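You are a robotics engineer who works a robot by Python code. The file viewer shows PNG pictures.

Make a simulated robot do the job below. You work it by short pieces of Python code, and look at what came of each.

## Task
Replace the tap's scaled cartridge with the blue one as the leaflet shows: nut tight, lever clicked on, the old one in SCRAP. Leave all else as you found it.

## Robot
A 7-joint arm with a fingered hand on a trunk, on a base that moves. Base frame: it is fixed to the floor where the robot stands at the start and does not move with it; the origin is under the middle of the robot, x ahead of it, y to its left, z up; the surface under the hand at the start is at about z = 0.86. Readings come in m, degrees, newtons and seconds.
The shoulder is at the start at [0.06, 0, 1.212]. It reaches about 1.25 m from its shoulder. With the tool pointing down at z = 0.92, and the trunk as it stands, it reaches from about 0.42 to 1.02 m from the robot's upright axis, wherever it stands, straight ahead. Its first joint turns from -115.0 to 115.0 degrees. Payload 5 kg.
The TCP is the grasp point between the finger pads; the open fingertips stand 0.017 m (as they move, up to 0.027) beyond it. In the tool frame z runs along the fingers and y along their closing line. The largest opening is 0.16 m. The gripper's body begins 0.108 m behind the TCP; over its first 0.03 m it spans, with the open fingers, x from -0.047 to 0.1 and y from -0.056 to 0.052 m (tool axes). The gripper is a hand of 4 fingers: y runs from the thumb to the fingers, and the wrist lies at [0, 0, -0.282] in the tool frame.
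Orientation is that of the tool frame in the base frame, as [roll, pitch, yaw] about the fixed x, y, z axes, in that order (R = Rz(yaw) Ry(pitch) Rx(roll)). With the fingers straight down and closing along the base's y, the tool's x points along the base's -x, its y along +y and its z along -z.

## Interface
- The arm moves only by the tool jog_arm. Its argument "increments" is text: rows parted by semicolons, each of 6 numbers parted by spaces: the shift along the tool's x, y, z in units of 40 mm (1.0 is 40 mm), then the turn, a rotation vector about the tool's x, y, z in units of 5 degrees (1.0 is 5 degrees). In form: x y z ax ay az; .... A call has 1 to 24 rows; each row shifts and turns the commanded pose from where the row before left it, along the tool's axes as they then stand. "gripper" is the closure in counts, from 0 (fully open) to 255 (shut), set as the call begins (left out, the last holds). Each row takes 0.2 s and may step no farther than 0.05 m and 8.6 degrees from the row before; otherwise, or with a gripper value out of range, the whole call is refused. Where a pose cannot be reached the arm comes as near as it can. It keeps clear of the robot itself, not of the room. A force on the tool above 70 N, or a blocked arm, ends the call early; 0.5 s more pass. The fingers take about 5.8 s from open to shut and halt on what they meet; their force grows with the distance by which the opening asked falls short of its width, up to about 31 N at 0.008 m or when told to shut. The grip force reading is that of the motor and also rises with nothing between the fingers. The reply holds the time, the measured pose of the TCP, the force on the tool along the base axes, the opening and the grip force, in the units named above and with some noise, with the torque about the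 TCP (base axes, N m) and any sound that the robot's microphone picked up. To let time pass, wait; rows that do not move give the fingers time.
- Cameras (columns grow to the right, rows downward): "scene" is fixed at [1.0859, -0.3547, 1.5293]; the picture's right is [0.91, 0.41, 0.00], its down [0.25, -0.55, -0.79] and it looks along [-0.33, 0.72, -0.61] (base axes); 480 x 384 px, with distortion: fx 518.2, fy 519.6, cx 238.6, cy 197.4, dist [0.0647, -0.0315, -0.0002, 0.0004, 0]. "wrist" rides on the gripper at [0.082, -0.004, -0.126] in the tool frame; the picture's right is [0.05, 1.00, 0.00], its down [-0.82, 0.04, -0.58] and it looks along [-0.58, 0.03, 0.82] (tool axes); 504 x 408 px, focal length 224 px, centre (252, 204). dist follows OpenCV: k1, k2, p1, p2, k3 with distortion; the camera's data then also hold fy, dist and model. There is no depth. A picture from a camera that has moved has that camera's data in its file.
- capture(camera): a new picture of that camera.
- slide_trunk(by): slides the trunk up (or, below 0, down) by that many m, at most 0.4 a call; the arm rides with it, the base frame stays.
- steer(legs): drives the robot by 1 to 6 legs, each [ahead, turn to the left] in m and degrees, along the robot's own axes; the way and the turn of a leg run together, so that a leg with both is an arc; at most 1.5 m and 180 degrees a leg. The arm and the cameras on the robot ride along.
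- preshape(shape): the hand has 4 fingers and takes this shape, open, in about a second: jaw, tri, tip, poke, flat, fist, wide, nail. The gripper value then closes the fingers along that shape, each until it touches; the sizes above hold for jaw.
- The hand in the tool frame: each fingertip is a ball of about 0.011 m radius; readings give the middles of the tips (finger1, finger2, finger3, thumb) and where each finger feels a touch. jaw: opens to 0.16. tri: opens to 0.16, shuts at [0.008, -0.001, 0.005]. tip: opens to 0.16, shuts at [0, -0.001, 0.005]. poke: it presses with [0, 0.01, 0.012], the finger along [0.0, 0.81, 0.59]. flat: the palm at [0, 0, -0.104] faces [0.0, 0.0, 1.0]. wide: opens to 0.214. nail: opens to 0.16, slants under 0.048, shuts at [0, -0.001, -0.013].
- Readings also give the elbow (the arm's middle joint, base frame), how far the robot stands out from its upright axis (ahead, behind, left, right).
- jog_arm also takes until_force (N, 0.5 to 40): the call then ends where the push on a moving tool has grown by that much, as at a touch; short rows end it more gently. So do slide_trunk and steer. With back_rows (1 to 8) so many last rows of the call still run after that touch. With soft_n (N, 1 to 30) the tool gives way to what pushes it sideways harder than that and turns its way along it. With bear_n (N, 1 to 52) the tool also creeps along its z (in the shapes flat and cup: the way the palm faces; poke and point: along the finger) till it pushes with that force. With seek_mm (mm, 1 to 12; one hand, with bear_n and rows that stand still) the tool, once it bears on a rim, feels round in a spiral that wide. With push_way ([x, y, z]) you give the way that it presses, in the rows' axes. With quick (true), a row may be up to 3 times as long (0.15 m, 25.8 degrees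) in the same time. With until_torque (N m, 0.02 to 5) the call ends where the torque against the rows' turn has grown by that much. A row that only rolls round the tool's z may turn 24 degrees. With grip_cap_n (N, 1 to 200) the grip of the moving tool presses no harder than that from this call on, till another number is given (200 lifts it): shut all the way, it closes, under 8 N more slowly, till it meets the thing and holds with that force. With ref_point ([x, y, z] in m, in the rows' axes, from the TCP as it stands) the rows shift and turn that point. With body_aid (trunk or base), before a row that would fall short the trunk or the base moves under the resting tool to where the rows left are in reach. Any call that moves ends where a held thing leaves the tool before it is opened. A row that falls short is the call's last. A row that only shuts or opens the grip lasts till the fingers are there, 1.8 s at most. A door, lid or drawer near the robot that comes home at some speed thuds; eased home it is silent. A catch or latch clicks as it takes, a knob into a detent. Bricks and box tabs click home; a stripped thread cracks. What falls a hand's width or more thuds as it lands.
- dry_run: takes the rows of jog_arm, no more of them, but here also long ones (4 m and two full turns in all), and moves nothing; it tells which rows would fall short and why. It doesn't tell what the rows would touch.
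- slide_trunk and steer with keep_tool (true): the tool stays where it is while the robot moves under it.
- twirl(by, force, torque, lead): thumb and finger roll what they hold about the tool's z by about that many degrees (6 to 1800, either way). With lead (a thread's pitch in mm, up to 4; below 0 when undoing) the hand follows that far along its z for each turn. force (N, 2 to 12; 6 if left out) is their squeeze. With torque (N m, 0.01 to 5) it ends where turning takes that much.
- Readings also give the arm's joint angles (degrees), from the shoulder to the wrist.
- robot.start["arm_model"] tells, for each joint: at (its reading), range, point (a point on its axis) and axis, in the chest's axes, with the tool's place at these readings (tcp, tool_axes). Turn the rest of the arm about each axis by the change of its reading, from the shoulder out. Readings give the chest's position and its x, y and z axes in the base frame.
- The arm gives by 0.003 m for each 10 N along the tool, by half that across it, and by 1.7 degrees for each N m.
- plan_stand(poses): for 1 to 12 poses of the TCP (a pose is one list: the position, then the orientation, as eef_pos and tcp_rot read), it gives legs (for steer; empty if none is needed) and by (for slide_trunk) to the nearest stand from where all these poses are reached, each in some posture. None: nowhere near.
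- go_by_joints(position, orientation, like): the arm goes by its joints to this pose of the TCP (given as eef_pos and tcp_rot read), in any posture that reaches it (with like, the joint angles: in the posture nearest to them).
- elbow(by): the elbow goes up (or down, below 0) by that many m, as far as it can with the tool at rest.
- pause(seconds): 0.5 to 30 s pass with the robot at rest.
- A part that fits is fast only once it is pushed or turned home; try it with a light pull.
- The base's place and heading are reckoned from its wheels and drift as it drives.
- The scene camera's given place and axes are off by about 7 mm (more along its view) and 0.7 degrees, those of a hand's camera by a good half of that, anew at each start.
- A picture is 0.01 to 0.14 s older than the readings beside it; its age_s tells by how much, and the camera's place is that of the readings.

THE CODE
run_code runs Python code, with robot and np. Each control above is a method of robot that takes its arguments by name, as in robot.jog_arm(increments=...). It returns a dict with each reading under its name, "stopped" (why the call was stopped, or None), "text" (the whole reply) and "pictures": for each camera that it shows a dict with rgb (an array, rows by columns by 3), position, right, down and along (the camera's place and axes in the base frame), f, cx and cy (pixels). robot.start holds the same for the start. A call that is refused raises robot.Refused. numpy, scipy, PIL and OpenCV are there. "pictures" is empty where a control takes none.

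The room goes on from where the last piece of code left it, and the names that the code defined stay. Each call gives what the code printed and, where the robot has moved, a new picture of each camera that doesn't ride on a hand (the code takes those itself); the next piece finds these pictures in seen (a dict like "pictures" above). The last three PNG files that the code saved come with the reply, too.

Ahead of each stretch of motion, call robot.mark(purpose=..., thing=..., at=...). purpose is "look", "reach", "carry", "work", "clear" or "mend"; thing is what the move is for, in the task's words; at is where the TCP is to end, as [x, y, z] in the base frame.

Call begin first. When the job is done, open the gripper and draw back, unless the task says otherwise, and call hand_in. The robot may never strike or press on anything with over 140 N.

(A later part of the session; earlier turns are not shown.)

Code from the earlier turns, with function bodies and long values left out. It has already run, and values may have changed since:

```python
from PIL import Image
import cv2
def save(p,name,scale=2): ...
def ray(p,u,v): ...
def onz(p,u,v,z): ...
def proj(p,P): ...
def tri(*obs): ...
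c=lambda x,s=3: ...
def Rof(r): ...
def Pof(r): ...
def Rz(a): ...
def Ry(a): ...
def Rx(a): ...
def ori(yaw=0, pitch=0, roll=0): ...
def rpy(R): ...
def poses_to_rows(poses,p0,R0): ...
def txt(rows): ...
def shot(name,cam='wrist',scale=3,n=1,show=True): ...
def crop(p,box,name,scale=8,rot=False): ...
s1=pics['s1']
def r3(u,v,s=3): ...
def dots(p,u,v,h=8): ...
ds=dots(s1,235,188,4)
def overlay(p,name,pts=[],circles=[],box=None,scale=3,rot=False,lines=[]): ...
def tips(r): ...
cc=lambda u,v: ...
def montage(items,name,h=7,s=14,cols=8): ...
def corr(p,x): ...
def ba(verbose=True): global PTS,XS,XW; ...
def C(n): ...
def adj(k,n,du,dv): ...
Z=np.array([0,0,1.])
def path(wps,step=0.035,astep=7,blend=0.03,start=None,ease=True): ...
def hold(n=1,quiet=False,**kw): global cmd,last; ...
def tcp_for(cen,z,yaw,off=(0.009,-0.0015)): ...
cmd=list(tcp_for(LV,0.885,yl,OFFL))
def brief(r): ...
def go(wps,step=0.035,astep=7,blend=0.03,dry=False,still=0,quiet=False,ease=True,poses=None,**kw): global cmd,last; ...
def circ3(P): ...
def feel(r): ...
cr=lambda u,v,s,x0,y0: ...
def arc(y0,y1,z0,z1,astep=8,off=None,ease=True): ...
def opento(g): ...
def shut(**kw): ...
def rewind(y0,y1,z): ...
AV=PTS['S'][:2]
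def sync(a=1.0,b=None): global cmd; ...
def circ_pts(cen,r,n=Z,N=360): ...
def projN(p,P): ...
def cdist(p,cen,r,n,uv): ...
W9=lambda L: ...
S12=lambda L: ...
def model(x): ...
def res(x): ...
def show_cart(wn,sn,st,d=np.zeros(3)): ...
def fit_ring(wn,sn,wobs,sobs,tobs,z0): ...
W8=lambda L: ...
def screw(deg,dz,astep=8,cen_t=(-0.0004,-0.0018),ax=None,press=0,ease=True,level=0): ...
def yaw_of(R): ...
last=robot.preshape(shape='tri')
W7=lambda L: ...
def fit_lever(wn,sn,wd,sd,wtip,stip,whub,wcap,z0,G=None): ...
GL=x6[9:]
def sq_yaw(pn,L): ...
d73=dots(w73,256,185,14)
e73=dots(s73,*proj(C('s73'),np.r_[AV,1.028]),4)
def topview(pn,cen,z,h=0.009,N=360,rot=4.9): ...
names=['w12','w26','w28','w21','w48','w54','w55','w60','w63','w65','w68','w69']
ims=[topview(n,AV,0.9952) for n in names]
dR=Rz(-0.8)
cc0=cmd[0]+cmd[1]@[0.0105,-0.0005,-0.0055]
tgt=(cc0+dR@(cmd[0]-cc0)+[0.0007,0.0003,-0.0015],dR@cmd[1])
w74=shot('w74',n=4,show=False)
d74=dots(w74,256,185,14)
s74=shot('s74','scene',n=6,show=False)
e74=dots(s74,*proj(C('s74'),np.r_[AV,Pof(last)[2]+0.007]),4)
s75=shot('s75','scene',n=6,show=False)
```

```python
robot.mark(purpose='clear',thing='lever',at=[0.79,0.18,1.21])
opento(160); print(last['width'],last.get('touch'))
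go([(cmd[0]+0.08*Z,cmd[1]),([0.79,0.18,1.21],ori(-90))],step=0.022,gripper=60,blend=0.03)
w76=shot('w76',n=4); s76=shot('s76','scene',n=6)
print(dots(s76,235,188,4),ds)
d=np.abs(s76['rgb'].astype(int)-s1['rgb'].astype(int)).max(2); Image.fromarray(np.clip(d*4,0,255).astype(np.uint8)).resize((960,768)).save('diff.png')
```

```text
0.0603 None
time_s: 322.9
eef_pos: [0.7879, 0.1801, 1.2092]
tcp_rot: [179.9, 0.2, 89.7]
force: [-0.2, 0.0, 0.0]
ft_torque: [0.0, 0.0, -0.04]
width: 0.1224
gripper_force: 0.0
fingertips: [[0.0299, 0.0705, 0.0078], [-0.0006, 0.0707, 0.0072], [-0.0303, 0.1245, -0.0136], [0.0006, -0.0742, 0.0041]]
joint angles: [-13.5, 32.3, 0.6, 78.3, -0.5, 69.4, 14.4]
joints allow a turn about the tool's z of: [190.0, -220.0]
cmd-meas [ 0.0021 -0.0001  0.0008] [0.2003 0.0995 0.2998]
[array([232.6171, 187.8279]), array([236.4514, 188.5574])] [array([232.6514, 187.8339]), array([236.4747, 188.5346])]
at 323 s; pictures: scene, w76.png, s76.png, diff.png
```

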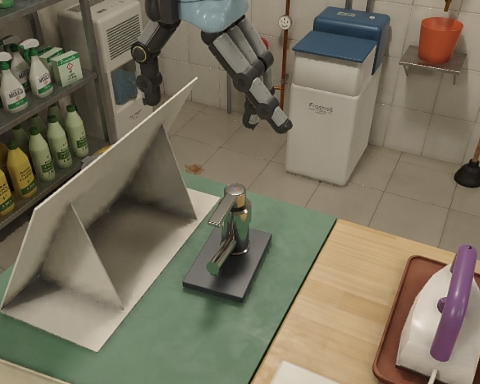

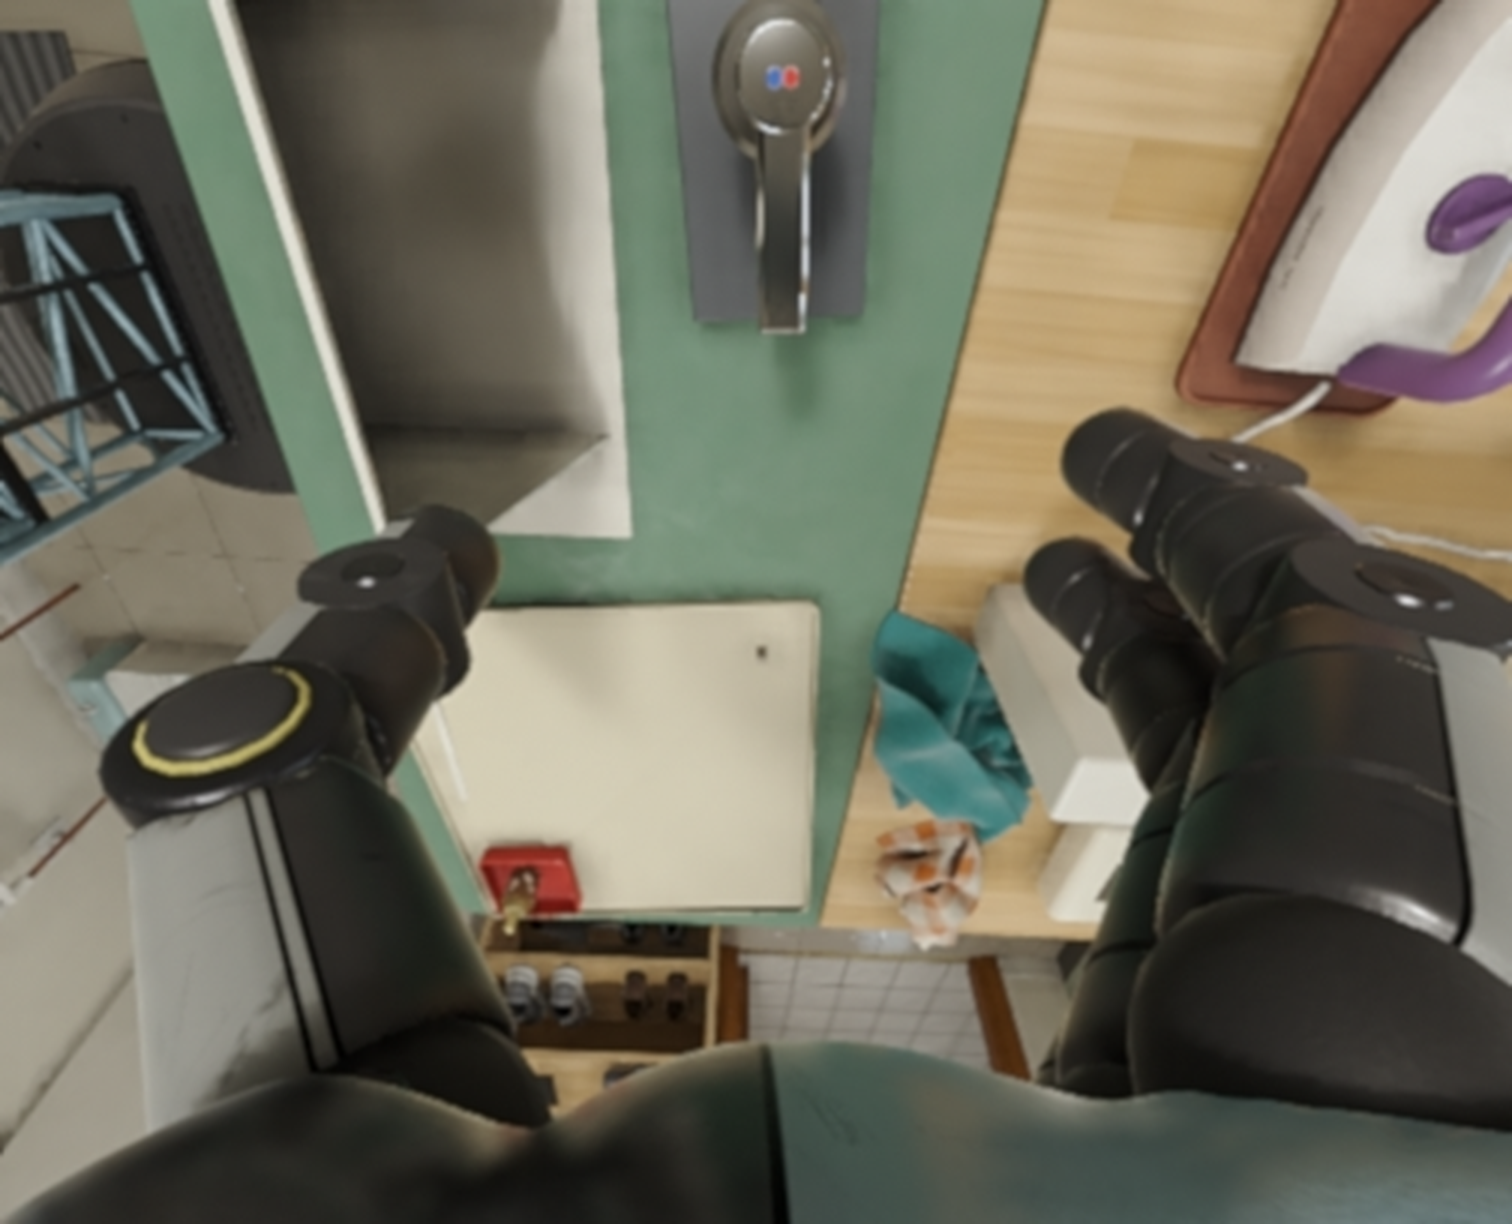

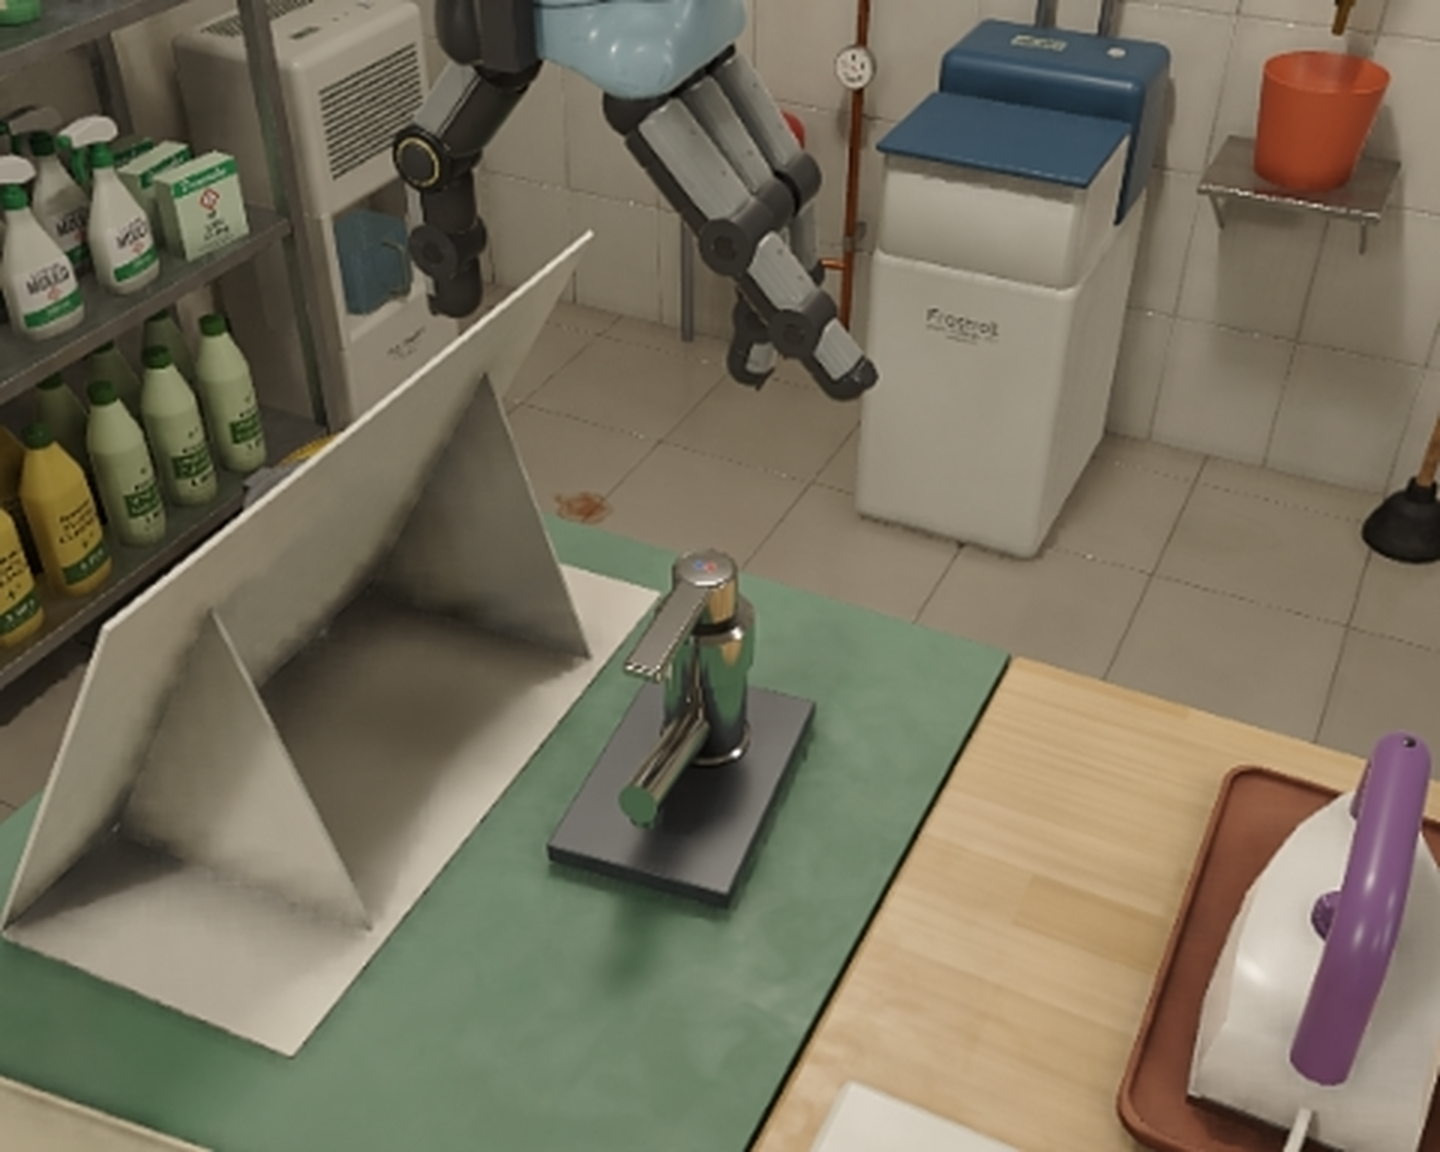

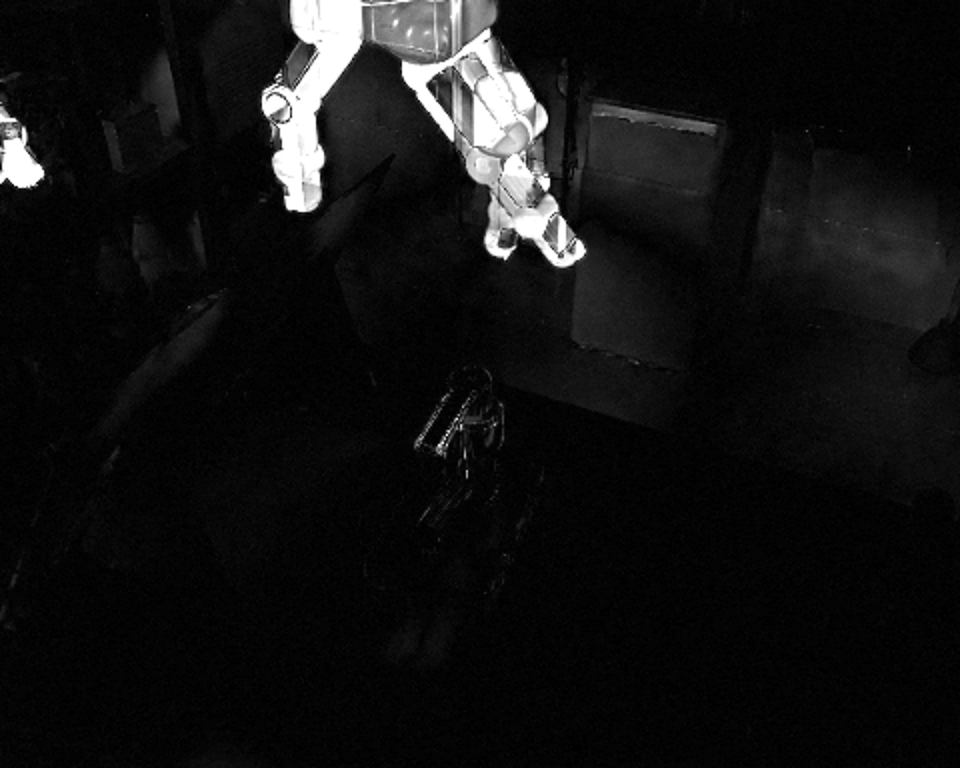

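Request:
hand_in()

```text
Handed in.
```

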